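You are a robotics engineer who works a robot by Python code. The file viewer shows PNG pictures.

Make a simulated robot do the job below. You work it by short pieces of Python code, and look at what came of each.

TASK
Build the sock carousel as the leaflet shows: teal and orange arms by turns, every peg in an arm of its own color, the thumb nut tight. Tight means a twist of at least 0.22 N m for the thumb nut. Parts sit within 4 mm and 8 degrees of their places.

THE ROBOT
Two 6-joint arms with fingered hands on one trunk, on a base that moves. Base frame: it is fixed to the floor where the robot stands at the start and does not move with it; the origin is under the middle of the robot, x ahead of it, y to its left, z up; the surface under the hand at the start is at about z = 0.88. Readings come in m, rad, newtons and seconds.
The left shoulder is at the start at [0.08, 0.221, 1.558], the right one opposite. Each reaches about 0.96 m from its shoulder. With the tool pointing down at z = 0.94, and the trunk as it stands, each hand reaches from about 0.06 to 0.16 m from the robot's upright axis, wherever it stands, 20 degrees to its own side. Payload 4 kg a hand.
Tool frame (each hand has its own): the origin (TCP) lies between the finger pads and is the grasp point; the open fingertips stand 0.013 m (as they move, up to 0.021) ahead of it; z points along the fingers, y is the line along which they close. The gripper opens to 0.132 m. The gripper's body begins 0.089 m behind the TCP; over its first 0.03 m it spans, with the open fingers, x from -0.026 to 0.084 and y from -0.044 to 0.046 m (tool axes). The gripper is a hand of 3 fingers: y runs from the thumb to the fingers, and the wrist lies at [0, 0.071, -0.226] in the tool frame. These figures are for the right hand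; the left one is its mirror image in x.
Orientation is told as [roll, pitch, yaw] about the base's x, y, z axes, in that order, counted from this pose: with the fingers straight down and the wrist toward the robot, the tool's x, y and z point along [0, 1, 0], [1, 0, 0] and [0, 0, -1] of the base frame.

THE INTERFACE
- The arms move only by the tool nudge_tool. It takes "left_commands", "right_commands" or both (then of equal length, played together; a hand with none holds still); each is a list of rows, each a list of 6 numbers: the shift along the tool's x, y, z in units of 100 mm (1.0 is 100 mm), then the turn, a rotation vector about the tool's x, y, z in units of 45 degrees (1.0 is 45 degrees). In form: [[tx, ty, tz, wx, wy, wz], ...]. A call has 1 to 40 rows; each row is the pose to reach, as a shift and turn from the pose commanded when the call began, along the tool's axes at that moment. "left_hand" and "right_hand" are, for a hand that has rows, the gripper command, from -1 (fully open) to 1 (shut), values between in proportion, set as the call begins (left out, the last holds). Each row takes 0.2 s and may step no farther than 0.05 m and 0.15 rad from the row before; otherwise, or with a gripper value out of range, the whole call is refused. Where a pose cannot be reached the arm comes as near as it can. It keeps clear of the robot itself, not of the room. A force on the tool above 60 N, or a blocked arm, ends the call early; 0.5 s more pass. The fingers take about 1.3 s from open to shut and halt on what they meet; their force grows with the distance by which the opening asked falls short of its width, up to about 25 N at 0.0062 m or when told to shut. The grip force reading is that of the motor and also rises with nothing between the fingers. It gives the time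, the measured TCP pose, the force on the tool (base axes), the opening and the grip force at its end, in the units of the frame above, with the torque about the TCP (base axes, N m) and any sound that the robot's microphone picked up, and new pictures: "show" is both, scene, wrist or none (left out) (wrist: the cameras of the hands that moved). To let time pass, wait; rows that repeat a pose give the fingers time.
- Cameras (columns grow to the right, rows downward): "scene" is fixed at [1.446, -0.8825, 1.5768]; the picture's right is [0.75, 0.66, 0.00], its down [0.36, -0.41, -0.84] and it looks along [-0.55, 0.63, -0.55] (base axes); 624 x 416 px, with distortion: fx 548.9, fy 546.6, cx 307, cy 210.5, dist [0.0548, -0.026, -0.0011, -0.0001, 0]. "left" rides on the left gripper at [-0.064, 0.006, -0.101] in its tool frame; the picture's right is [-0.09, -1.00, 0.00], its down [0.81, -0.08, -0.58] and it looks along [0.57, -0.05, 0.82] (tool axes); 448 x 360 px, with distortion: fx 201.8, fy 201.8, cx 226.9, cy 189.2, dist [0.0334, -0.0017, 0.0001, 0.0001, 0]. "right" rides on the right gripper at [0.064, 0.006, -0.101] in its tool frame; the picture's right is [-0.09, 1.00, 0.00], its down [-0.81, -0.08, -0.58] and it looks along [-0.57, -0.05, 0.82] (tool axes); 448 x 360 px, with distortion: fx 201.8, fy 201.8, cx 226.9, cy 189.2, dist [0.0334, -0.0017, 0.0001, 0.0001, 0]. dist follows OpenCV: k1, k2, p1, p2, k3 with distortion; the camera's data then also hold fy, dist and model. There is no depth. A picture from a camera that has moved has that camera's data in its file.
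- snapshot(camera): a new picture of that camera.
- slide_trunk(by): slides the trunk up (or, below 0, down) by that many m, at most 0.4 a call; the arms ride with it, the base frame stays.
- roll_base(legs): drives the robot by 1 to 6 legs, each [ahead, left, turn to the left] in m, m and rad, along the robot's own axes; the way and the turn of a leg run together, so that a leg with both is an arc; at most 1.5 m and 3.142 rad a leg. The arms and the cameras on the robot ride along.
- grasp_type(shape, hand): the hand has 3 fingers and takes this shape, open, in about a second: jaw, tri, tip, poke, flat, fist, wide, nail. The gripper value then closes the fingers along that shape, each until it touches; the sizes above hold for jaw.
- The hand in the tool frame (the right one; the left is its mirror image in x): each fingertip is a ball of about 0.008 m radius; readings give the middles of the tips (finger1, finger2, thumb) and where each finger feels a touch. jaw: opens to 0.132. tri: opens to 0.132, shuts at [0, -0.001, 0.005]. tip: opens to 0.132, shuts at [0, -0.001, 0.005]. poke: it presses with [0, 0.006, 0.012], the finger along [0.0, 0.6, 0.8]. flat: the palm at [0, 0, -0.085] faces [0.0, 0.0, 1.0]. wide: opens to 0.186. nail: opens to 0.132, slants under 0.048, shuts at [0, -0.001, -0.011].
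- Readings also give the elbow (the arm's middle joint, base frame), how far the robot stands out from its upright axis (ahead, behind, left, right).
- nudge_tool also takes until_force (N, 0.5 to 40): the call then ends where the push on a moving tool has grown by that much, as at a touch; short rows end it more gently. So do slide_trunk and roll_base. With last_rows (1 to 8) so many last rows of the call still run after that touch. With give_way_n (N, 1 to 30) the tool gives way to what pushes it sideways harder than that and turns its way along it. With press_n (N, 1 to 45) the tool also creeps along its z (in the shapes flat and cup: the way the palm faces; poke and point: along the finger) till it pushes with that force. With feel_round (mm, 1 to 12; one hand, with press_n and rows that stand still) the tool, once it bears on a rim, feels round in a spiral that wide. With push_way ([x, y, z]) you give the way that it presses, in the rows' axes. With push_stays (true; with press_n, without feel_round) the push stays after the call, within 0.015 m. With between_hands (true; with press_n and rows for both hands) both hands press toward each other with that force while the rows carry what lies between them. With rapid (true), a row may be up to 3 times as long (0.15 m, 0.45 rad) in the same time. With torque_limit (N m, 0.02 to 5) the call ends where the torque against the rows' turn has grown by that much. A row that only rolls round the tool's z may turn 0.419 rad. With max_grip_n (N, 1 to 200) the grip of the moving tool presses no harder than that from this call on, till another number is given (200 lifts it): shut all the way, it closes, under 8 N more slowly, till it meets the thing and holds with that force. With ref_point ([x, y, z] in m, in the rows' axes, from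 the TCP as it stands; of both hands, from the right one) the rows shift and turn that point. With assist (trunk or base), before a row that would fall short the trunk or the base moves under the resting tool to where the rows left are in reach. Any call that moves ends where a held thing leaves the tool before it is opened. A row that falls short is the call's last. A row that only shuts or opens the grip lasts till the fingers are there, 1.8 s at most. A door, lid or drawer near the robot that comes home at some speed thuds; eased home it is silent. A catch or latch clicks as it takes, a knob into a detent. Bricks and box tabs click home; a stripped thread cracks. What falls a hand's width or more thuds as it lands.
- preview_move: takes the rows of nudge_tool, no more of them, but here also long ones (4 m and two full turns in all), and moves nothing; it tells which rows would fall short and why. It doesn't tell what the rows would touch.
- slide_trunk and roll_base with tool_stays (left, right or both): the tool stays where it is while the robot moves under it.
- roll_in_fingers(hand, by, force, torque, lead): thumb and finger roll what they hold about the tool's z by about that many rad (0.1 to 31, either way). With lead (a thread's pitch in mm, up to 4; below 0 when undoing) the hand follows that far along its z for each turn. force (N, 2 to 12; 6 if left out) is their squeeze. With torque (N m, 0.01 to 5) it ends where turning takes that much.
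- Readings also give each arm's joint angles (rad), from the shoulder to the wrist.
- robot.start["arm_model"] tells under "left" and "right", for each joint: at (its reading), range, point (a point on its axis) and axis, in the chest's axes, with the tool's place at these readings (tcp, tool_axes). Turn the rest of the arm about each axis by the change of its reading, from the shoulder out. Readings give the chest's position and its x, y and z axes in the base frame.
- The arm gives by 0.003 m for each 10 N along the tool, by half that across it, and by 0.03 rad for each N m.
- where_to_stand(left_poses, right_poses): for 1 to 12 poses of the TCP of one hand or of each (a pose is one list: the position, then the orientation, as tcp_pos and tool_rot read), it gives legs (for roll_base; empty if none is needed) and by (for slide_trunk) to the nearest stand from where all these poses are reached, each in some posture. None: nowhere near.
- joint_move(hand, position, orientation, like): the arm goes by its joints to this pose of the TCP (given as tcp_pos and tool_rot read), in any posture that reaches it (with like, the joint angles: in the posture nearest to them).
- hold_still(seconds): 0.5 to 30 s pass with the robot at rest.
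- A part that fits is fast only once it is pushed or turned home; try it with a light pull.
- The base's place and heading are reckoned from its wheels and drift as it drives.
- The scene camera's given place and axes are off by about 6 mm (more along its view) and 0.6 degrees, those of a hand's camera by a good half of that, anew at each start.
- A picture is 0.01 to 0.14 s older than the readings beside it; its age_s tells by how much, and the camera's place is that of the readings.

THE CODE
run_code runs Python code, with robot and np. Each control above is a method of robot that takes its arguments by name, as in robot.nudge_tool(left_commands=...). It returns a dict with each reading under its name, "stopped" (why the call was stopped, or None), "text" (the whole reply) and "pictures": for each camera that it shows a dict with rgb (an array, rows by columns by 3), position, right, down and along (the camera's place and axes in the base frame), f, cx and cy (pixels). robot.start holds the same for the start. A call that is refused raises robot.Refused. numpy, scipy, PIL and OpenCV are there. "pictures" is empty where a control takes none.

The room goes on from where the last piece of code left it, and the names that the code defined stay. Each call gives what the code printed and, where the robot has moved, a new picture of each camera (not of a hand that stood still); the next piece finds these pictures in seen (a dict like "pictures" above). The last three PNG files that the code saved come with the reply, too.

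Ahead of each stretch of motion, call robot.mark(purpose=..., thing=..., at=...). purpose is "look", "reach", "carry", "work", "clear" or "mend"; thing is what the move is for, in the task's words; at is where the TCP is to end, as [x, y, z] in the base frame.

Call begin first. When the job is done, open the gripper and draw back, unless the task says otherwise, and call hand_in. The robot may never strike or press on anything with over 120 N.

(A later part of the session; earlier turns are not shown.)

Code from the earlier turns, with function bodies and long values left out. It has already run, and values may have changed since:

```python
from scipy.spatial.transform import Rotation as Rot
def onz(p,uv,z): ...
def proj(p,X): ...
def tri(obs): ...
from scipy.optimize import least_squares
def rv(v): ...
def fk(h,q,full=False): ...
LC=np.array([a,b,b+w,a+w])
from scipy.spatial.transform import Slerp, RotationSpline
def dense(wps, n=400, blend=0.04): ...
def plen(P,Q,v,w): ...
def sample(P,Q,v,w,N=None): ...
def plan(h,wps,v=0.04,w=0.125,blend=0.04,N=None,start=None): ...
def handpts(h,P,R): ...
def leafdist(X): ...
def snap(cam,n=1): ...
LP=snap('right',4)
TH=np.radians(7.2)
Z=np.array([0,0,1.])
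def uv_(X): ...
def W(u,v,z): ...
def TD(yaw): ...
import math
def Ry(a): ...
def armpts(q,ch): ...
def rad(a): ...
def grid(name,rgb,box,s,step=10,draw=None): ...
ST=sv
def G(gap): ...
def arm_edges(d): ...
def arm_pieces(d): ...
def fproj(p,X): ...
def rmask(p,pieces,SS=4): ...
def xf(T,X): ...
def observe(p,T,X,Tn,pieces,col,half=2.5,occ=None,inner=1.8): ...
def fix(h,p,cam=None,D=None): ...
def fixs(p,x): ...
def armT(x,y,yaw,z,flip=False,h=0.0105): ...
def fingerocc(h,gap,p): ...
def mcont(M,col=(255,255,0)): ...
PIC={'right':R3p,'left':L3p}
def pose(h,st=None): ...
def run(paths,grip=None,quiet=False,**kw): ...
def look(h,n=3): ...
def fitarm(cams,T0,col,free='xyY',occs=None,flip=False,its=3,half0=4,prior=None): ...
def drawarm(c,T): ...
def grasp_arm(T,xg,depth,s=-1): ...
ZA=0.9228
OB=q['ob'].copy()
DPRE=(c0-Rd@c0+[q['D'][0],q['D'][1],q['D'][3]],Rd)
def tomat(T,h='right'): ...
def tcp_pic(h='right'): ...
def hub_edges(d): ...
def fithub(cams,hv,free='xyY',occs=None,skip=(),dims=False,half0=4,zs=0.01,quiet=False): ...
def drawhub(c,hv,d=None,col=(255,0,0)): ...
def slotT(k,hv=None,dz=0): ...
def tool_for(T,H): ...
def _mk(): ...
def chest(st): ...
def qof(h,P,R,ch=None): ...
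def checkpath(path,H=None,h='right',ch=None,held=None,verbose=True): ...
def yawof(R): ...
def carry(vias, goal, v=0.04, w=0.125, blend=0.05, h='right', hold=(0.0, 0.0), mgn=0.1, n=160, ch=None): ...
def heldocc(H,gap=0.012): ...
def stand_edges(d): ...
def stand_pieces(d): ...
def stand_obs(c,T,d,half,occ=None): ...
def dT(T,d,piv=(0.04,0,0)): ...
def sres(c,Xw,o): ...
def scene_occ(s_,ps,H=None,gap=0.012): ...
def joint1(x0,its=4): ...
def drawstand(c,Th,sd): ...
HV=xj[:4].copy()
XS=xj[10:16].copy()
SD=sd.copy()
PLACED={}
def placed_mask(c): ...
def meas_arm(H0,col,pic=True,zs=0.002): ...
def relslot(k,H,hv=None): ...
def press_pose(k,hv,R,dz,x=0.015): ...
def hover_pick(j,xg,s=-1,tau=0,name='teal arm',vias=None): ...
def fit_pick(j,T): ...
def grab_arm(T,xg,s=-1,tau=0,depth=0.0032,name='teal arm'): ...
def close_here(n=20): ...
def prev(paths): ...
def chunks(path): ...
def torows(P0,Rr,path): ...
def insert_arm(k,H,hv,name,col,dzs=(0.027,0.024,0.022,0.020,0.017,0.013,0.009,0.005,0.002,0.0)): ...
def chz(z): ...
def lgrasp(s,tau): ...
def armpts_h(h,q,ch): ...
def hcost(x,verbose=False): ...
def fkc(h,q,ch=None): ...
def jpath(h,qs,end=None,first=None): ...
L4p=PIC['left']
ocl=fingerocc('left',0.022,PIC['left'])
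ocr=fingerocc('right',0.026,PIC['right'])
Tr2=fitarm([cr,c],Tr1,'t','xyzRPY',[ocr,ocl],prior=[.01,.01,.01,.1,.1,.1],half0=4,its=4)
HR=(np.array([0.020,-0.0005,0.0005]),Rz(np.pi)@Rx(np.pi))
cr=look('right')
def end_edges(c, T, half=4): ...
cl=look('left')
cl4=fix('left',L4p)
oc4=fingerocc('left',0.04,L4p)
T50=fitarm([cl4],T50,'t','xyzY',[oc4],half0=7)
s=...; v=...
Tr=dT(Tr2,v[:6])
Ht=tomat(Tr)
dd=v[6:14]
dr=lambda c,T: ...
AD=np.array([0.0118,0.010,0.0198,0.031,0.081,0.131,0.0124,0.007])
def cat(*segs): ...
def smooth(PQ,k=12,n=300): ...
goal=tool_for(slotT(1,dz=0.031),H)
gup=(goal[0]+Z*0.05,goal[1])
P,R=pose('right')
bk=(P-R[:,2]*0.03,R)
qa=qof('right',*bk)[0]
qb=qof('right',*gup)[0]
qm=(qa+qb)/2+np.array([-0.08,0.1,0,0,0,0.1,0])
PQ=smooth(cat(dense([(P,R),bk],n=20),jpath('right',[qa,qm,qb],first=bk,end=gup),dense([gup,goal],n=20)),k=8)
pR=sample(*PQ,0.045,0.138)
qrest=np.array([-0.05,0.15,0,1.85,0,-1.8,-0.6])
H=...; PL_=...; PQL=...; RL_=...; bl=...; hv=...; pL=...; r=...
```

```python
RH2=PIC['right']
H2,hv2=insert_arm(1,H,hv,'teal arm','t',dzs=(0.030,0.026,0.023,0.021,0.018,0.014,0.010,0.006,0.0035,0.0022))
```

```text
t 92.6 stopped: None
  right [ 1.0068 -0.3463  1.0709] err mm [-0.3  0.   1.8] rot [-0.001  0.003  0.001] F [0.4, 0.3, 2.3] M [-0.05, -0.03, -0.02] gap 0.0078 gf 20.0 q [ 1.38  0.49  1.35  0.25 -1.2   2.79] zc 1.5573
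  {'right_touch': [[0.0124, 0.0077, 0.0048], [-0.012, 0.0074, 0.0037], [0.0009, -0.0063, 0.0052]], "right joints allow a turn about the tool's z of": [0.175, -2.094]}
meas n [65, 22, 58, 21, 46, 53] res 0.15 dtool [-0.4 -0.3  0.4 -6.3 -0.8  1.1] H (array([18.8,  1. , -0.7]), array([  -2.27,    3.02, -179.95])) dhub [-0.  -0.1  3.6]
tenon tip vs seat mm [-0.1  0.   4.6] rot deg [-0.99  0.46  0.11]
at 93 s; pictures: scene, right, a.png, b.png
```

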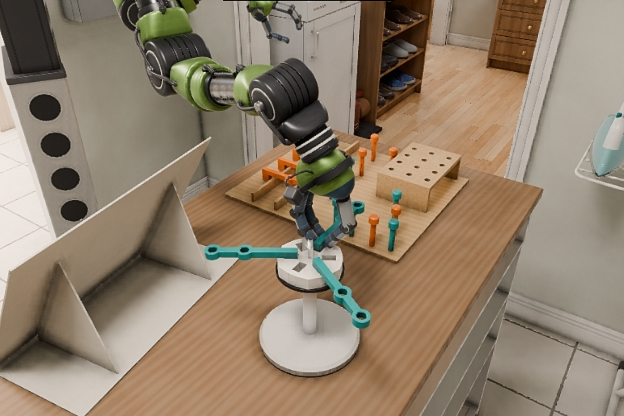

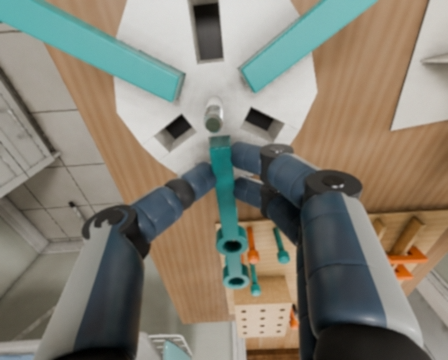

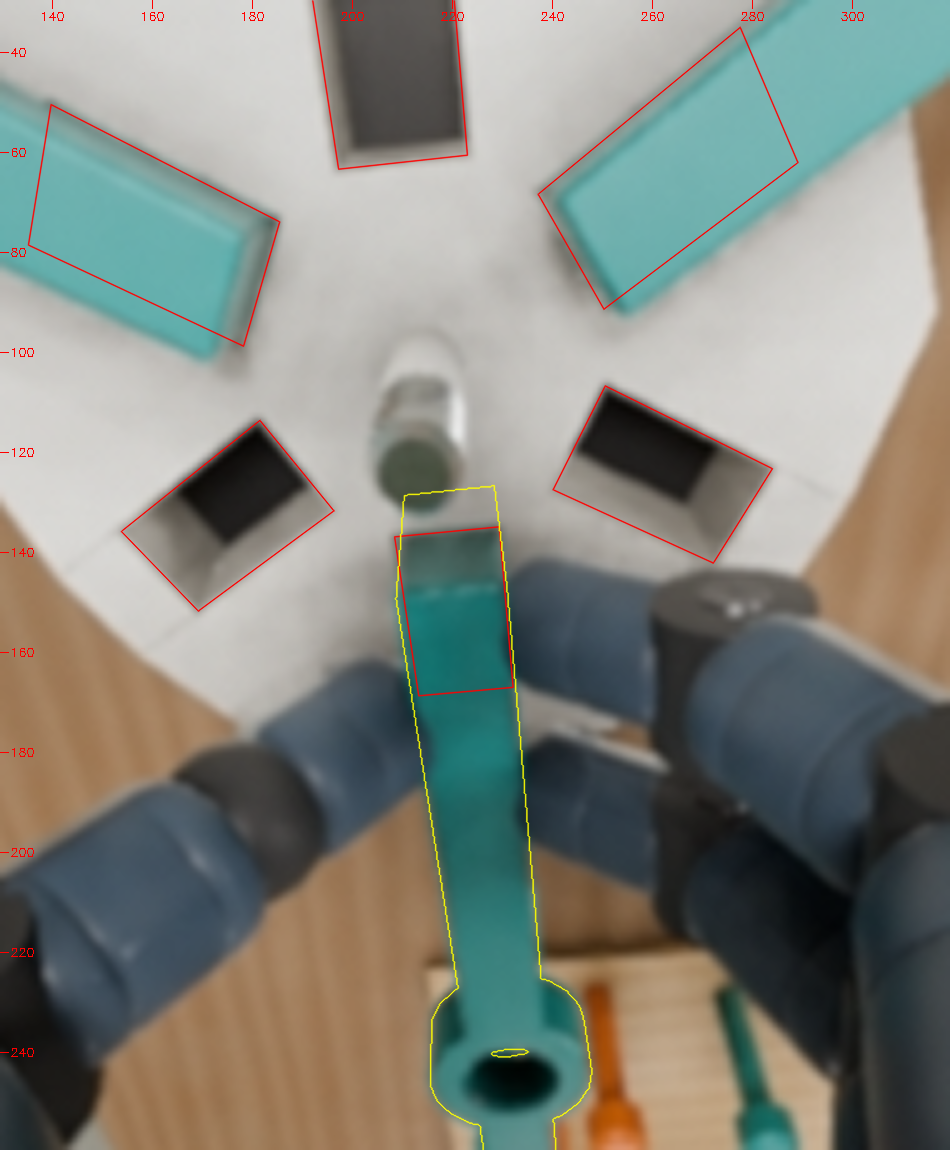

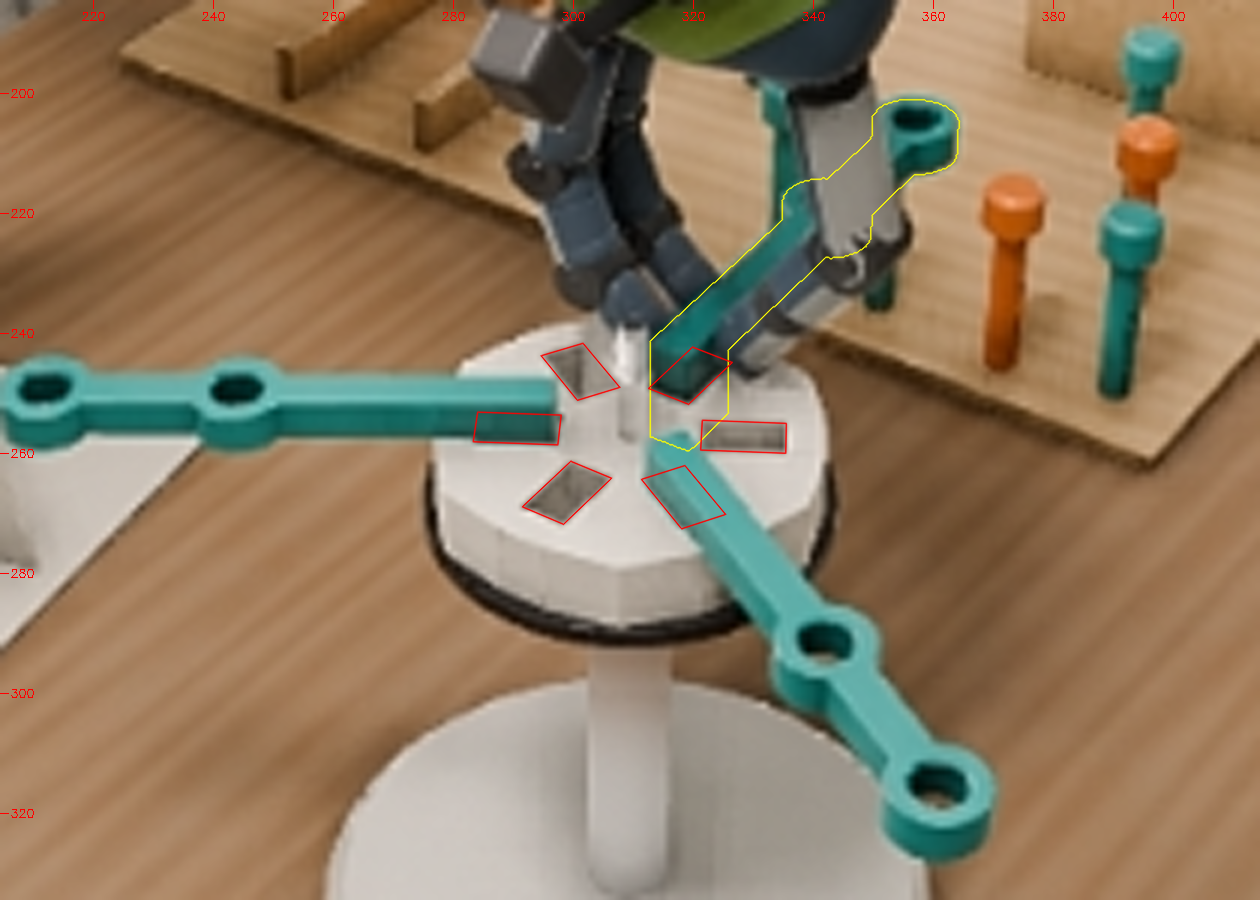

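```python
PLACED[1]='t'
def leave_and_hover(j,xg,s=-1,tau=0,name='orange arm',gap=0.021,mid=None,w=0.135):
    T=armT(*OB[j],ZA);Pg,Rg=grasp_arm(T,xg,0.003,s);Rg=Rg@Ry(tau);P,R=pose('right')
    pth=carry([P+Z*0.05]+(mid or [np.array([0.90,-0.18,1.12])])+[Pg+[0.05,-0.01,0.11]],(Pg+Z*0.03,Rg),hold=(0.035,0.02),w=w,mgn=0.06)
    pth=[(P+Z*0.0005,R)]*2+pth
    print('j2 min',min(qof('right',*p)[0][1] for p in pth).round(2));checkpath(pth)
    ok=len(pth)<=40 and prev({'right':pth})
    if ok:
        robot.mark(purpose='reach',thing=name,at=list(Pg))
        r=run({'right':pth},grip={'right':G(gap)});T=fit_pick(j,T)
    return T,ok
T,ok=leave_and_hover(3,0.022)
sp=fixs(snap('scene',3),XS);_=fitarm([sp],slotT(1),'t','zP');grid('b.png',sp['rgb'],(200,185,400,335),6,20,drawarm(sp,slotT(1)))
```

```text
turn 88 deg, lean max 0
j2 min -0.19
rows 21 margin 0.18 D 0.609 leaf(hand) 0.149 leaf(arm) 0.124 elbowz 1.18 dq 0.11 q end [ 0.29 -0.19  1.86  0.52 -1.2   2.27]
t 98.6 stopped: None
  right [0.5896 0.0636 0.9542] err mm [ 0.1  0.4 -0.1] rot [ 0.008 -0.004 -0.003] F [-0.3, 0.8, -1.3] M [0.0, 0.02, 0.01] gap 0.0213 gf 0.0 q [ 0.29 -0.19  1.87  0.52 -1.18  2.27] zc 1.557
  {"right joints allow a turn about the tool's z of": [0.524, -1.222], 'heard': 'thud'}
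fitarm {'x': -0.0, 'y': 0.4, 'z': 1.2, 'Y': 4.2} n [70] res 0.41
fitarm {'z': -18.3, 'P': -179.6} n [23] res 1.49
at 99 s; pictures: scene, right, a.png, b.png
```

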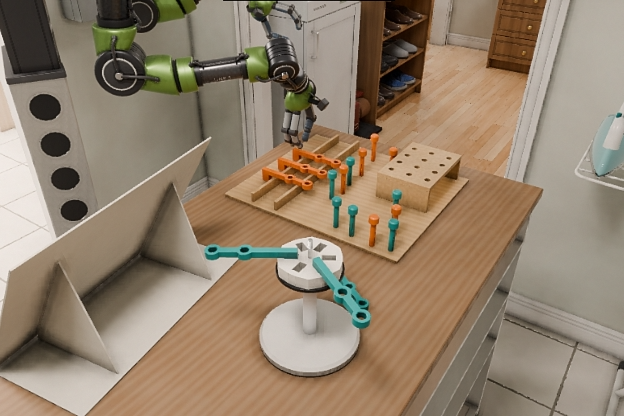

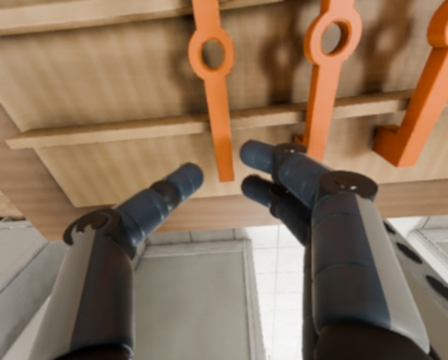

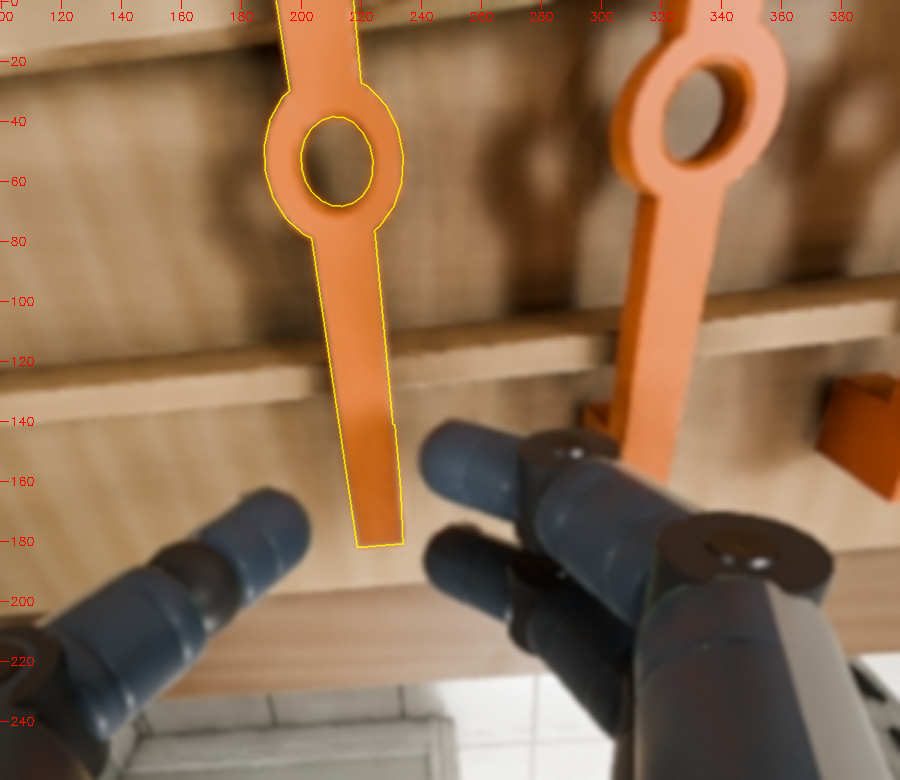

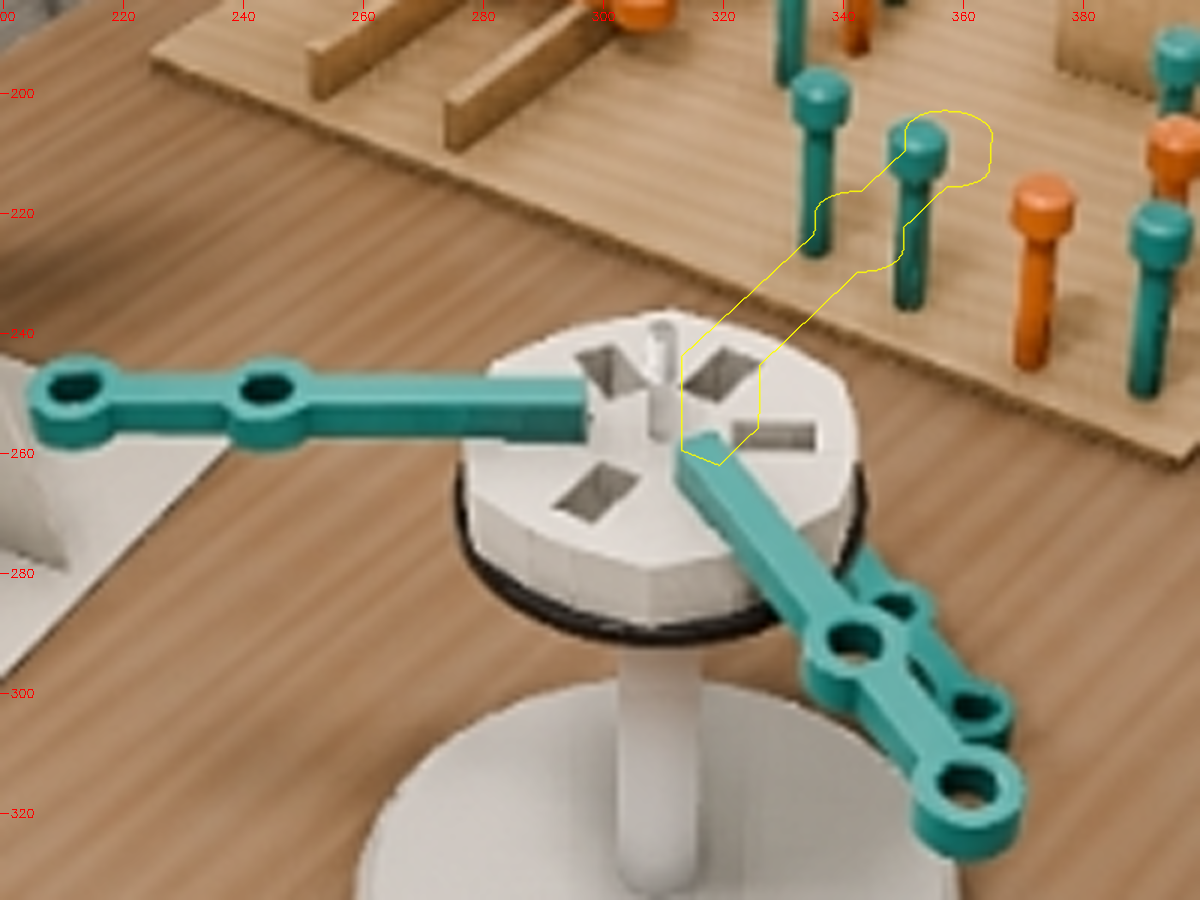

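```python
del PLACED[1]
sp=fixs(snap('scene',6),XS)
grid('a.png',sp['rgb'],(320,255,385,325),16,10)
for z in(0.885,0.892,0.9,0.91):print(z,onz(sp,(348.6,285.3),z),onz(sp,(361.8,302.2),z))
print(HV,SD)
hv_=fithub([sp],HV,'xyY',[placed_mask(sp)],skip=(3,5))
```

```text
0.885 [ 0.9821 -0.2363  0.885 ] [ 1.0286 -0.2573  0.885 ]
0.892 [ 0.9867 -0.2428  0.892 ] [ 1.0328 -0.2637  0.892 ]
0.9 [ 0.9921 -0.2503  0.9   ] [ 1.0376 -0.2709  0.9   ]
0.91 [ 0.9987 -0.2597  0.91  ] [ 1.0436 -0.28    0.91  ]
[ 1.0114 -0.3842  1.057   0.6605] [ 0.0501  0.0073  0.0531  0.0533 -0.0234  0.0847 -0.1619]
fithub [ 1.0113 -0.3841  1.057 ] yaw 38.01 d mm [-0.   0.1  0. ]  n [77] res 0.07
at 99 s; pictures: a.png
```

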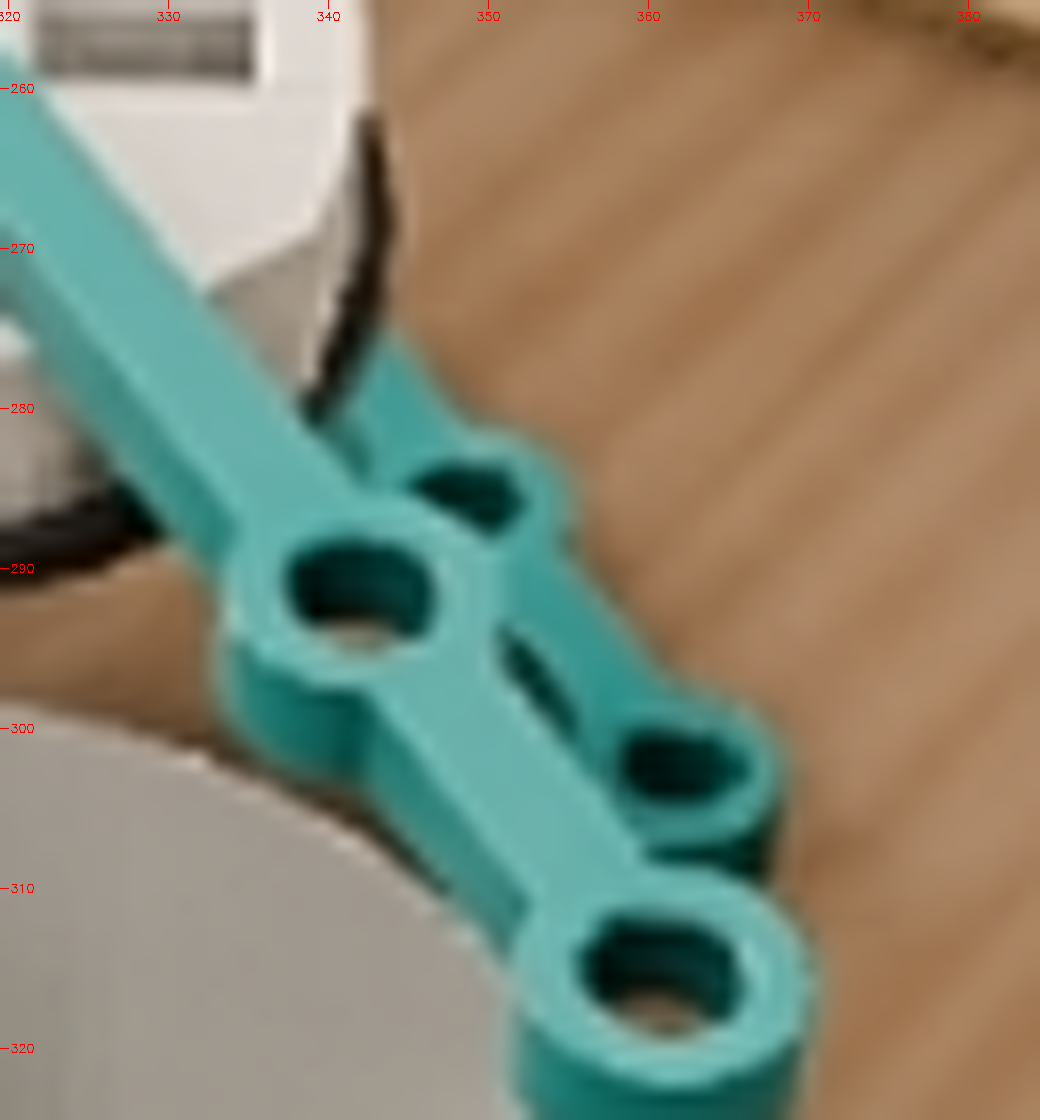

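```python
ZTB=0.882
hi,ho_=onz(sp,(348.6,285.3),ZTB+0.01),onz(sp,(361.8,302.2),ZTB+0.01);ya=math.atan2(*(ho_-hi)[[1,0]]);o_=hi-0.081*rad(ya)
TF=armT(o_[0],o_[1],ya,ZTB+0.01,True,0.010)
Pg=np.r_[(o_+0.018*rad(ya))[:2],ZTB+0.0135];Rg=TD(ya-np.pi/2);P,R=pose('right')
pth=carry([P+[0.02,-0.01,0.08],np.array([0.80,-0.12,1.05]),Pg+[-0.01,0.005,0.14]],(Pg+Z*0.045,Rg),hold=(0.02,0.02));checkpath(pth);print(np.array([p[0] for p in pth]))
if prev({'right':pth}):
    robot.mark(purpose='mend',thing='fallen teal arm',at=list(Pg))
    r=run({'right':pth},grip={'right':G(0.026)})
    c=look('right');oc=fingerocc('right',0.026,PIC['right']);TF=fitarm([c],TF,'t','xyzY',[oc],prior=[.01,.01,.002,1,1,.1],half0=8,its=4)
    grid('a.png',c['rgb'],(100,0,400,260),4,20,drawarm(c,TF));print(TF[0])
```

```text
turn -31 deg, lean max 0
rows 16 margin 0.38 D 0.635 leaf(hand) 0.126 leaf(arm) 0.075 elbowz 1.16 dq 0.14 q end [ 1.24  0.34  1.2   0.67 -1.32  1.83]
[[ 0.5934  0.0617  0.9694]
 [ 0.6018  0.0572  0.9995]
 [ 0.6222  0.0415  1.0285]
 [ 0.6507  0.0162  1.0376]
 [ 0.6798 -0.0104  1.04  ]
 [ 0.709  -0.037   1.0424]
 [ 0.7381 -0.0636  1.0449]
 [ 0.7673 -0.0901  1.0473]
 [ 0.797  -0.1161  1.0481]
 [ 0.8276 -0.1411  1.0465]
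 [ 0.8587 -0.1652  1.0429]
 [ 0.8898 -0.1891  1.0382]
 [ 0.9156 -0.2085  1.0171]
 [ 0.9252 -0.2148  0.9798]
 [ 0.9279 -0.2162  0.9536]
 [ 0.9293 -0.2169  0.9405]]
t 103.0 stopped: None
  right [ 0.9296 -0.2163  0.9397] err mm [ 0.2  0.6 -0.8] rot [ 0.001 -0.002  0.002] F [-0.2, -0.1, -0.6] M [0.02, 0.0, -0.03] gap 0.0254 gf 0.1 q [ 1.24  0.33  1.21  0.67 -1.31  1.83] zc 1.5569
  {"right joints allow a turn about the tool's z of": [0.873, -5.061]}
fitarm {'x': 2.4, 'y': 1.3, 'z': -0.6, 'Y': -0.8} n [85] res 0.31
[ 0.9146 -0.2117  0.8826]
at 103 s; pictures: scene, right, a.png
```

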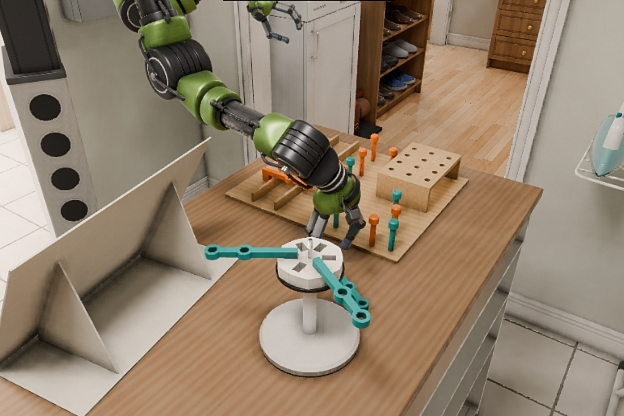

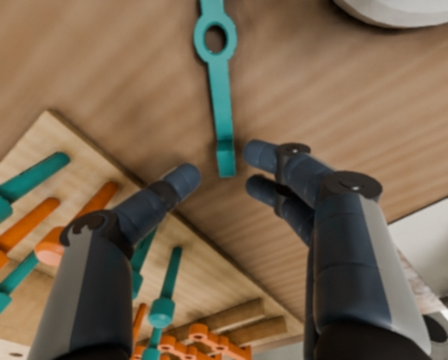

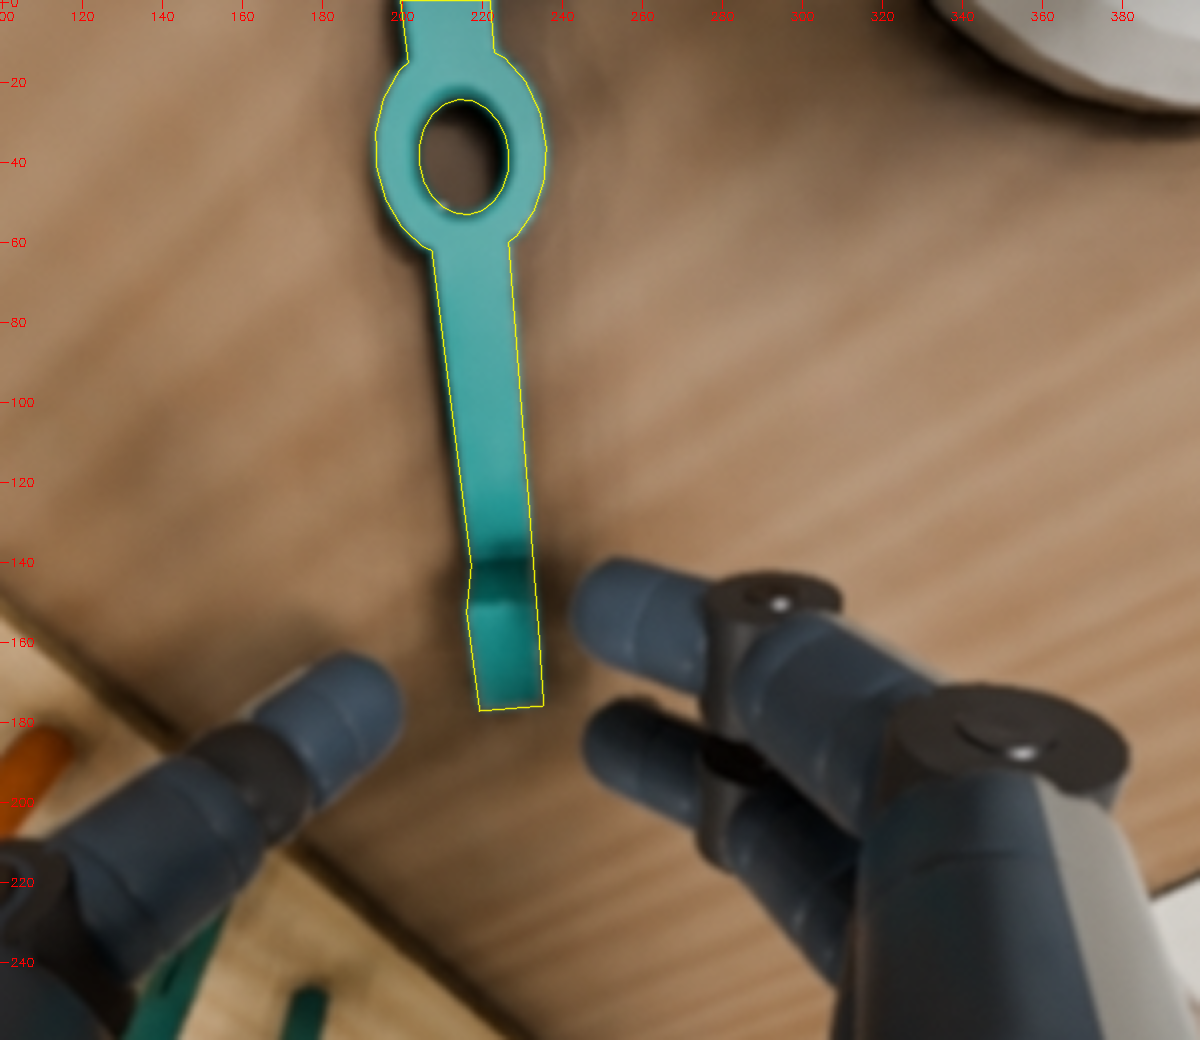

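```python
ya=math.atan2(TF[1][1,0],TF[1][0,0]);Pg=np.r_[xf(TF,np.array([0.017,0,0]))[:2],TF[0][2]+0.0135];Rg=TD(ya-np.pi/2);Pg+=Rg@[0,0.0007,0]
def armd(q,ch):
    P,T,pts,_=fk('right',q,True);pts=pts@ch[1].T+ch[0];t=np.linspace(0,1,40)[:,None]
    up_=[leafdist(x[None]) for x in pts[1]+t*(pts[3]-pts[1])];fo=[leafdist(x[None]) for x in pts[3]+t*(pts[5]-pts[3])]
    return 'upper %.3f fore %.3f at %.2f elbow %.3f'%(min(up_),min(fo),np.argmin(fo)/39,fo[0]),pts[3]
print(armd(qof('right',*pose('right'))[0],chest(ST)),ST['right_elbow']);print(armd(qof('right',Pg,Rg)[0],chest(ST)))
sp=fixs(snap('scene',3),XS)
print('corner',tri([(sp,(210.3,137.6)),(fix('right',LP,D=DPRE),(24,-2))]) ,LC[1],proj(sp,LC[1]))
grid('a.png',sp['rgb'],(130,40,380,260),5,20)
```

```text
('upper 0.186 fore 0.075 at 0.49 elbow 0.186', array([ 0.5596, -0.2587,  1.2146])) [0.5566, -0.2635, 1.2169]
('upper 0.178 fore 0.063 at 0.49 elbow 0.178', array([ 0.5713, -0.2603,  1.2204]))
corner (array([ 0.717 , -0.32  ,  1.1421]), [array([ 0. , -0.9]), array([1.9, 1.9])]) [ 0.718 -0.322  1.14 ] [[209.9811 138.2936]]
at 103 s; pictures: a.png
```

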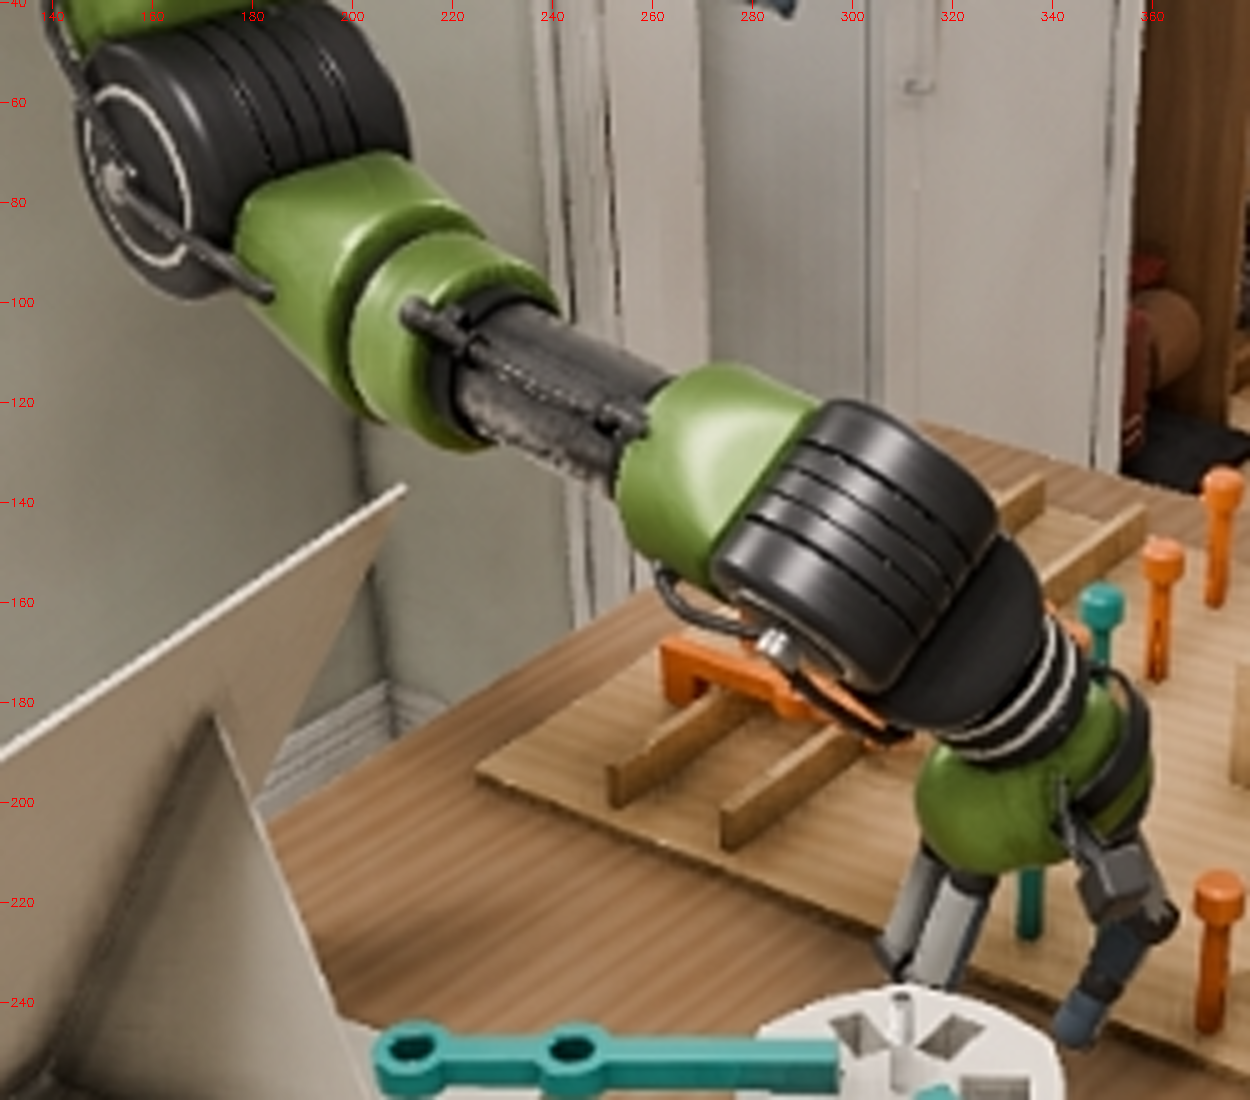

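```python
r=run({'right':plan('right',[(Pg,Rg)],v=0.01)},until_force=3)
H0=tomat(TF);print(H0[0])
r=close_here()
c=look('right');oc=fingerocc('right',0.012,PIC['right'])
H=fitarm([tcp_pic()],H0,'t','xyzRPY',[oc],prior=[.003,.003,.002,.05,.03,.03]);print(H[0],Rot.from_matrix(H[1]).as_rotvec())
grid('a.png',c['rgb'],(100,0,400,260),3,20,drawarm(tcp_pic(),H))
yawT=TH-0.15;oT=W(0.641,0.075,0)-0.081*rad(yawT);TRail=armT(oT[0],oT[1],yawT,ZA+0.0005,True,0.010)
goal=tool_for(TRail,H);P,R=pose('right')
pth=carry([P+Z*0.13,np.array([0.80,-0.10,1.045]),goal[0]+[0.01,-0.005,0.11]],(goal[0]+Z*0.008,goal[1]),hold=(0.08,0.03));checkpath(pth,H)
for p in pth:print(p[0],xf(p,xf(H,np.array([0.144,0,0]))))
```

```text
t 105.5 stopped: None
  right [ 0.931  -0.2179  0.8953] err mm [ 1.2  1.4 -0.8] rot [0.001 0.001 0.001] F [-0.1, -0.2, 0.4] M [0.01, -0.04, 0.01] gap 0.0254 gf 0.1 q [ 1.24  0.37  1.02  0.7  -1.2   1.73] zc 1.5569
  {"right joints allow a turn about the tool's z of": [0.873, -1.047]}
[-0.0175  0.0011  0.0127]
t 106.9 stopped: None
  right [ 0.9311 -0.218   0.8952] err mm [ 0.1 -0.  -0.1] rot [-0. -0. -0.] F [-0.4, -0.6, 0.7] M [-0.04, -0.05, 0.02] gap 0.0075 gf 20.0 q [ 1.24  0.37  1.02  0.7  -1.2   1.73] zc 1.5569
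  {'left_mean force': [0.0, -0.17, 0.24], 'right_mean force': [-0.31, -0.09, 0.21], 'right_touch': [[0.012, 0.0061, 0.0048], [-0.0107, 0.0057, 0.0054], [0.0, -0.0069, 0.0038]], "right joints allow a turn about the tool's z of": [0.873, -1.047]}
fitarm {'x': -0.1, 'y': -1.3, 'z': 1.5, 'R': 32.3, 'P': 23.9, 'Y': -2.9} n [57] res 0.26
[-0.0176 -0.0001  0.0151] [ 0.0317  0.0252 -0.0021]
turn 23 deg, lean max 0
rows 20 margin 0.29 D 0.655 leaf(hand) 0.136 leaf(arm) 0.067 elbowz 1.14 dq 0.14 q end [ 0.06 -0.    1.63  0.32 -1.04  2.64]
[ 0.9311 -0.218   0.9109] [ 1.0464 -0.2695  0.8993]
[ 0.9311 -0.218   0.9424] [ 1.0464 -0.2695  0.9308]
[ 0.9309 -0.2178  0.9817] [ 1.0464 -0.269   0.9701]
[ 0.9198 -0.2078  1.0171] [ 1.0362 -0.257   1.0053]
[ 0.893  -0.1837  1.0309] [ 1.0104 -0.2304  1.019 ]
[ 0.8639 -0.1576  1.0353] [ 0.9824 -0.2014  1.0232]
[ 0.8349 -0.1314  1.0397] [ 0.9544 -0.172   1.0274]
[ 0.8064 -0.1045  1.043 ] [ 0.927  -0.1417  1.0304]
[ 0.7789 -0.0763  1.0441] [ 0.9006 -0.11    1.0313]
[ 0.7525 -0.0472  1.0435] [ 0.8751 -0.0772  1.0305]
[ 0.7262 -0.018   1.0427] [ 0.8496 -0.0442  1.0294]
[0.6999 0.0113 1.0419] [ 0.824  -0.0112  1.0284]
[0.6735 0.0405 1.0411] [0.7983 0.0218 1.0273]
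[0.6472 0.0697 1.0403] [0.7724 0.0545 1.0263]
[0.6209 0.099  1.0394] [0.7464 0.0871 1.0253]
[0.5947 0.128  1.0367] [0.7204 0.1192 1.0224]
[0.5739 0.1497 1.0133] [0.6998 0.1436 0.9988]
[0.5674 0.1547 0.9751] [0.6934 0.1508 0.9604]
[0.5648 0.156  0.949 ] [0.6908 0.1526 0.9343]
[0.5635 0.1566 0.936 ] [0.6895 0.1532 0.9213]
at 107 s; pictures: scene, right, a.png
```

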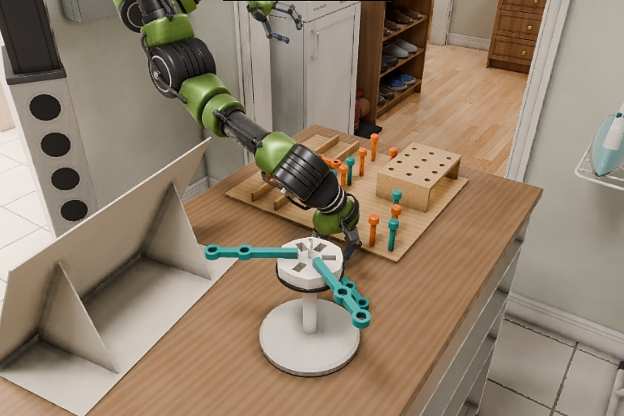

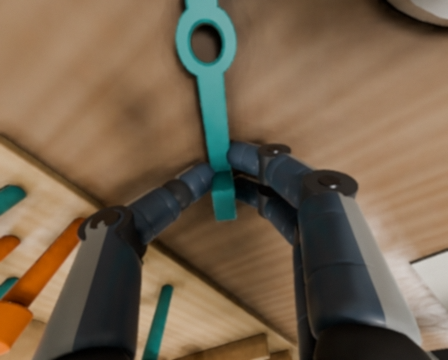

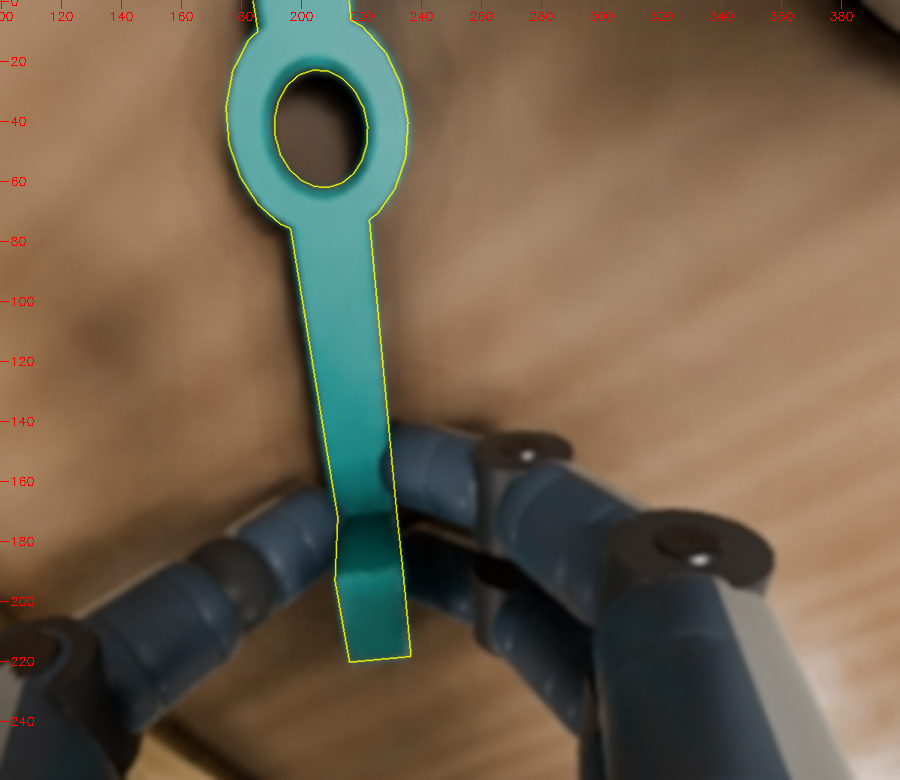

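```python
Hf=(np.array([-0.0176,-0.0001,0.0138]),rv([0.02,0.005,-0.002]))
goal=tool_for(TRail,Hf)
pth=carry([P+Z*0.13,np.array([0.80,-0.10,1.045]),goal[0]+[0.01,-0.005,0.11]],(goal[0]+Z*0.009,goal[1]),hold=(0.08,0.03))
assert prev({'right':pth})
robot.mark(purpose='mend',thing='fallen teal arm',at=list(goal[0]))
r=run({'right':pth})
c=look('right');H=fitarm([tcp_pic()],Hf,'t','xyzRPY',[oc],prior=[.003,.003,.002,.05,.03,.03]);print(H[0],Rot.from_matrix(H[1]).as_rotvec(),r['right_finger_gap'])
if r['right_finger_gap']>0.005 and abs(Rot.from_matrix(H[1]).as_rotvec()[1])<0.06:
    r=run({'right':[(goal[0]+Z*dz,goal[1]) for dz in(0.006,0.003,0.001,-0.001,-0.002)]},until_force=2.5)
c=look('right');grid('a.png',c['rgb'],(60,0,400,260),3,20,drawarm(c,TRail))
```

```text
turn 23 deg, lean max 0
t 111.5 stopped: None
  right [0.562  0.1565 0.9361] err mm [-1.2  0.   0.1] rot [-0.002 -0.002 -0.006] F [-0.3, 0.0, -0.1] M [0.02, 0.03, 0.0] gap 0.0074 gf 20.0 q [ 0.05 -0.02  1.65  0.3  -1.02  2.66] zc 1.558
  {'right_touch': [[0.012, 0.0059, 0.0061], [-0.0108, 0.005, 0.0038], [0.0, -0.0055, 0.0037]], "right joints allow a turn about the tool's z of": [0.175, -1.745]}
fitarm {'x': 0.2, 'y': -1.2, 'z': 0.7, 'R': 62.0, 'P': 9.4, 'Y': 10.5} n [56] res 0.21
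[-0.0174 -0.0017  0.0149] [0.082  0.0142 0.0085] 0.0074
t 112.9 stopped: None
  right [0.5638 0.1564 0.9264] err mm [ 0.6 -0.   1.4] rot [-0.001 -0.003  0.002] F [-0.9, 0.3, 0.9] M [0.01, -0.03, 0.0] gap 0.0074 gf 20.4 q [ 0.05 -0.01  1.62  0.31 -0.99  2.63] zc 1.558
  {'right_touch': [[0.0123, 0.0049, 0.0042], [-0.0121, 0.0048, 0.0048], [0.0001, -0.0063, 0.0045]], "right joints allow a turn about the tool's z of": [0.175, -1.92]}
at 113 s; pictures: scene, right, a.png
```

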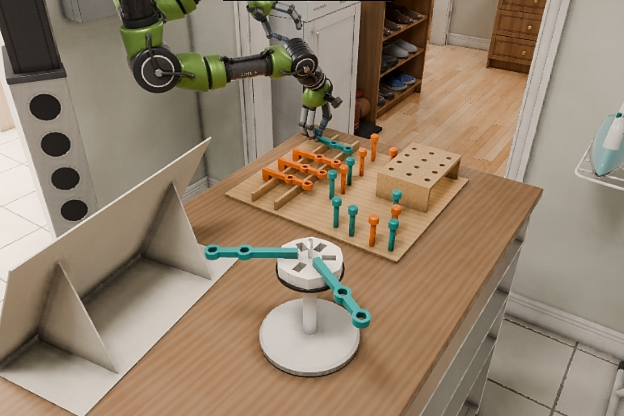

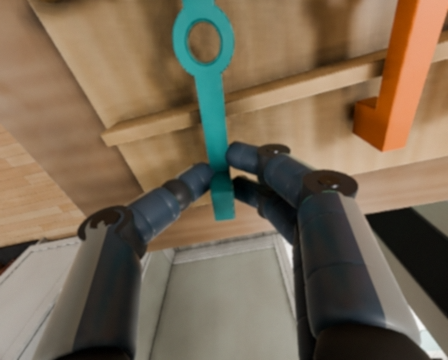

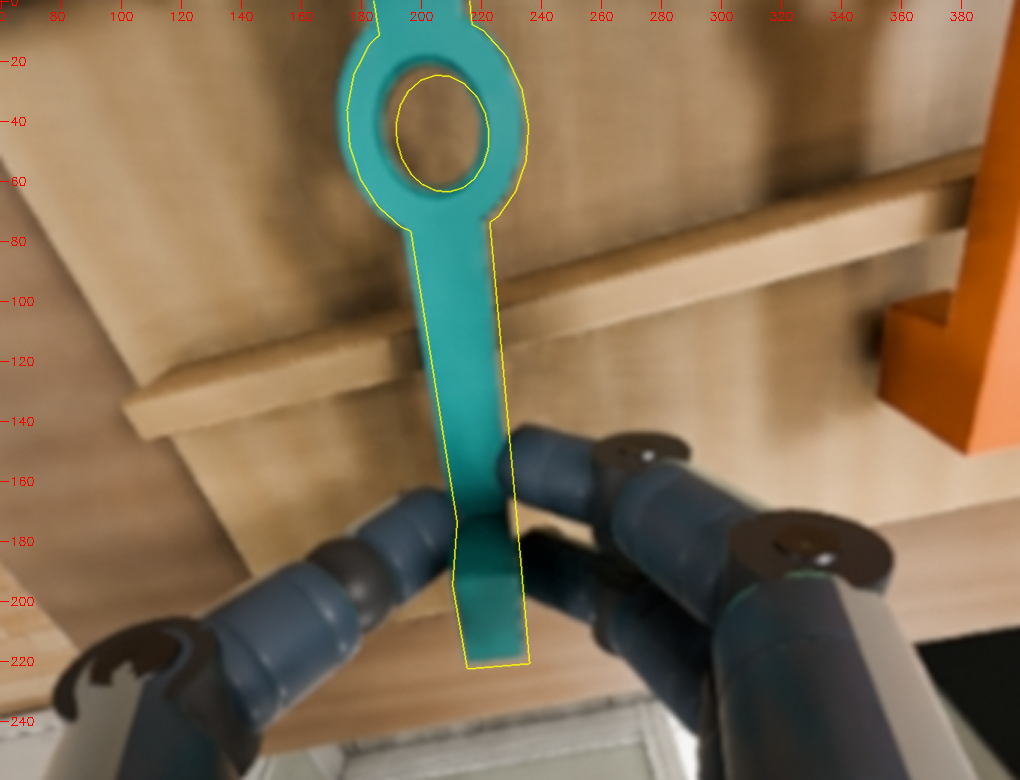

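```python
P,R=pose('right');t0=ST['clock']
r=run({'right':[(P,R)]*2},grip={'right':G(0.03)});print('dt',r['clock']-t0)
c=look('right');T5=fitarm([c],TRail,'t','xyzY',[fingerocc('right',0.03,PIC['right'])],prior=[.01,.01,.001,1,1,.1])
CH=chest(ST)
yaw5=math.atan2(T5[1][1,0],T5[1][0,0]);ringc=xf(T5,np.array([AD[4],0,-0.005]));PLg,RLg=lgrasp(-1,0.22)
# right: up, then to the waiting pose used before (joint 6 comes round through zero)
P,R=pose('right');upR=(P+Z*0.07,R);qa=qof('right',*upR)[0]
qw2=np.array([0.98,0.42,0,1.52,0.55,-1.75,-1.75]);print(uv_(fkc('right',qw2)[0]),leafdist(armpts(qw2,chz(1.478))))
qm=np.array([0.55,0.38,0,1.55,0.55,-1.65,0.6])
PQ=smooth(cat(dense([(P,R),upR],n=20),jpath('right',[qa,qm,qw2],first=upR)),k=8)
pR=sample(*PQ,0.045,0.138);checkpath(pR)
hovL=(PLg-RLg[:,2]*0.035+Z*0.08,RLg);qLhov=qof('left',*hovL)[0];qL0=np.array(ST['left_joint angles'])
PQL=jpath('left',[qL0,(qL0+qLhov)/2+[0,0.1,0,0.08,0,0,0],qLhov],end=hovL);pL=sample(*PQL,0.04,0.125,22);pL=[pose('left')]*(len(pR)-22)+pL
for a,b in zip(pR,pL):
    qa_,qb_=qof('right',*a)[0],qof('left',*b)[0];A=np.r_[armpts(qa_,CH),a[0]+np.linspace(0,1,5)[:,None]*(a[1]@[0,.07,-.226])];B=np.r_[armpts_h('left',qb_,CH),b[0]+np.linspace(0,1,5)[:,None]*(b[1]@[0,.07,-.226])]
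    print(uv_(a[0]),handpts('right',*a)[:,2].min().round(3),uv_(b[0]),np.linalg.norm(A[:,None]-B[None],axis=2).min().round(3))
print(len(pR),prev({'right':pR,'left':pL}))
```

```text
t 114.5 stopped: None
  right [0.5641 0.1563 0.9258] err mm [ 0.3 -0.1 -0.6] rot [-0.001  0.001  0.002] F [-0.3, -0.1, 0.0] M [-0.04, 0.02, -0.02] gap 0.0298 gf 0.1 q [ 0.05 -0.01  1.61  0.32 -0.99  2.63] zc 1.558
  {'left_mean force': [0.0, 0.11, -0.08], 'right_mean force': [-0.3, 0.2, 0.27], "right joints allow a turn about the tool's z of": [0.175, -1.92]}
dt 1.5999999999999943
fitarm {'x': 1.3, 'y': -1.3, 'z': 0.5, 'Y': -22.5} n [81] res 0.38
[ 0.8683 -0.0726  1.1741] 0.14125792336233198
rows 30 margin 0.26 D 0.574 leaf(hand) 0.240 leaf(arm) 0.180 elbowz 1.17 dq 0.18 q end [ 0.98  0.42  1.52  0.55 -1.75 -1.75]
[0.5792 0.0844 0.9438] 0.929 [0.3151 0.3478 1.1006] 0.396
[0.5818 0.0842 0.9794] 0.964 [0.3151 0.3478 1.1006] 0.39
[0.6098 0.0824 1.0015] 0.983 [0.3151 0.3478 1.1006] 0.406
[0.6409 0.0808 1.0085] 0.986 [0.3151 0.3478 1.1006] 0.427
[0.6717 0.0798 1.0168] 0.991 [0.3151 0.3478 1.1006] 0.442
[0.7019 0.0792 1.026 ] 0.996 [0.3151 0.3478 1.1006] 0.442
[0.731  0.0789 1.0362] 1.002 [0.3151 0.3478 1.1006] 0.442
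[0.7588 0.0789 1.0471] 1.009 [0.3151 0.3478 1.1006] 0.442
[0.7849 0.079  1.0586] 1.017 [0.326  0.3491 1.1041] 0.442
[0.8092 0.079  1.0705] 1.024 [0.3478 0.3508 1.1112] 0.442
[0.8314 0.0789 1.0828] 1.032 [0.3754 0.3509 1.1203] 0.442
[0.8513 0.0783 1.0952] 1.04 [0.403  0.3488 1.1293] 0.441
[0.8687 0.0773 1.1075] 1.048 [0.4304 0.3445 1.1377] 0.44
[0.8837 0.0757 1.1196] 1.055 [0.4572 0.3377 1.1452] 0.438
[0.896  0.0733 1.1313] 1.062 [0.4832 0.3287 1.1512] 0.436
[0.9058 0.07   1.1423] 1.069 [0.5079 0.3174 1.1554] 0.434
[0.9132 0.0659 1.1525] 1.075 [0.5311 0.3039 1.1572] 0.432
[0.9181 0.0607 1.1618] 1.081 [0.5522 0.2886 1.1563] 0.424
[0.9208 0.0546 1.17  ] 1.087 [0.571  0.2716 1.1524] 0.412
[0.9214 0.0473 1.177 ] 1.091 [0.5872 0.2533 1.1458] 0.394
[0.92   0.0389 1.1826] 1.095 [0.6008 0.2341 1.137 ] 0.377
[0.917  0.0294 1.1868] 1.099 [0.612  0.2143 1.1265] 0.362
[0.9125 0.0186 1.1894] 1.102 [0.6208 0.1943 1.1146] 0.349
[0.9067 0.0066 1.1905] 1.104 [0.6274 0.1741 1.1019] 0.338
[ 0.9    -0.0067  1.19  ] 1.105 [0.6319 0.1541 1.0887] 0.328
[ 0.8925 -0.0212  1.188 ] 1.102 [0.6347 0.1343 1.0752] 0.317
[ 0.8846 -0.0371  1.1846] 1.098 [0.6358 0.1149 1.0619] 0.308
[ 0.8764 -0.0543  1.1799] 1.092 [0.6355 0.096  1.0488] 0.299
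[ 0.871  -0.0664  1.1761] 1.089 [0.6346 0.0837 1.0404] 0.293
[ 0.8683 -0.0726  1.1741] 1.087 [0.634  0.0776 1.0363] 0.289
30 True
at 115 s; pictures: scene, right
```

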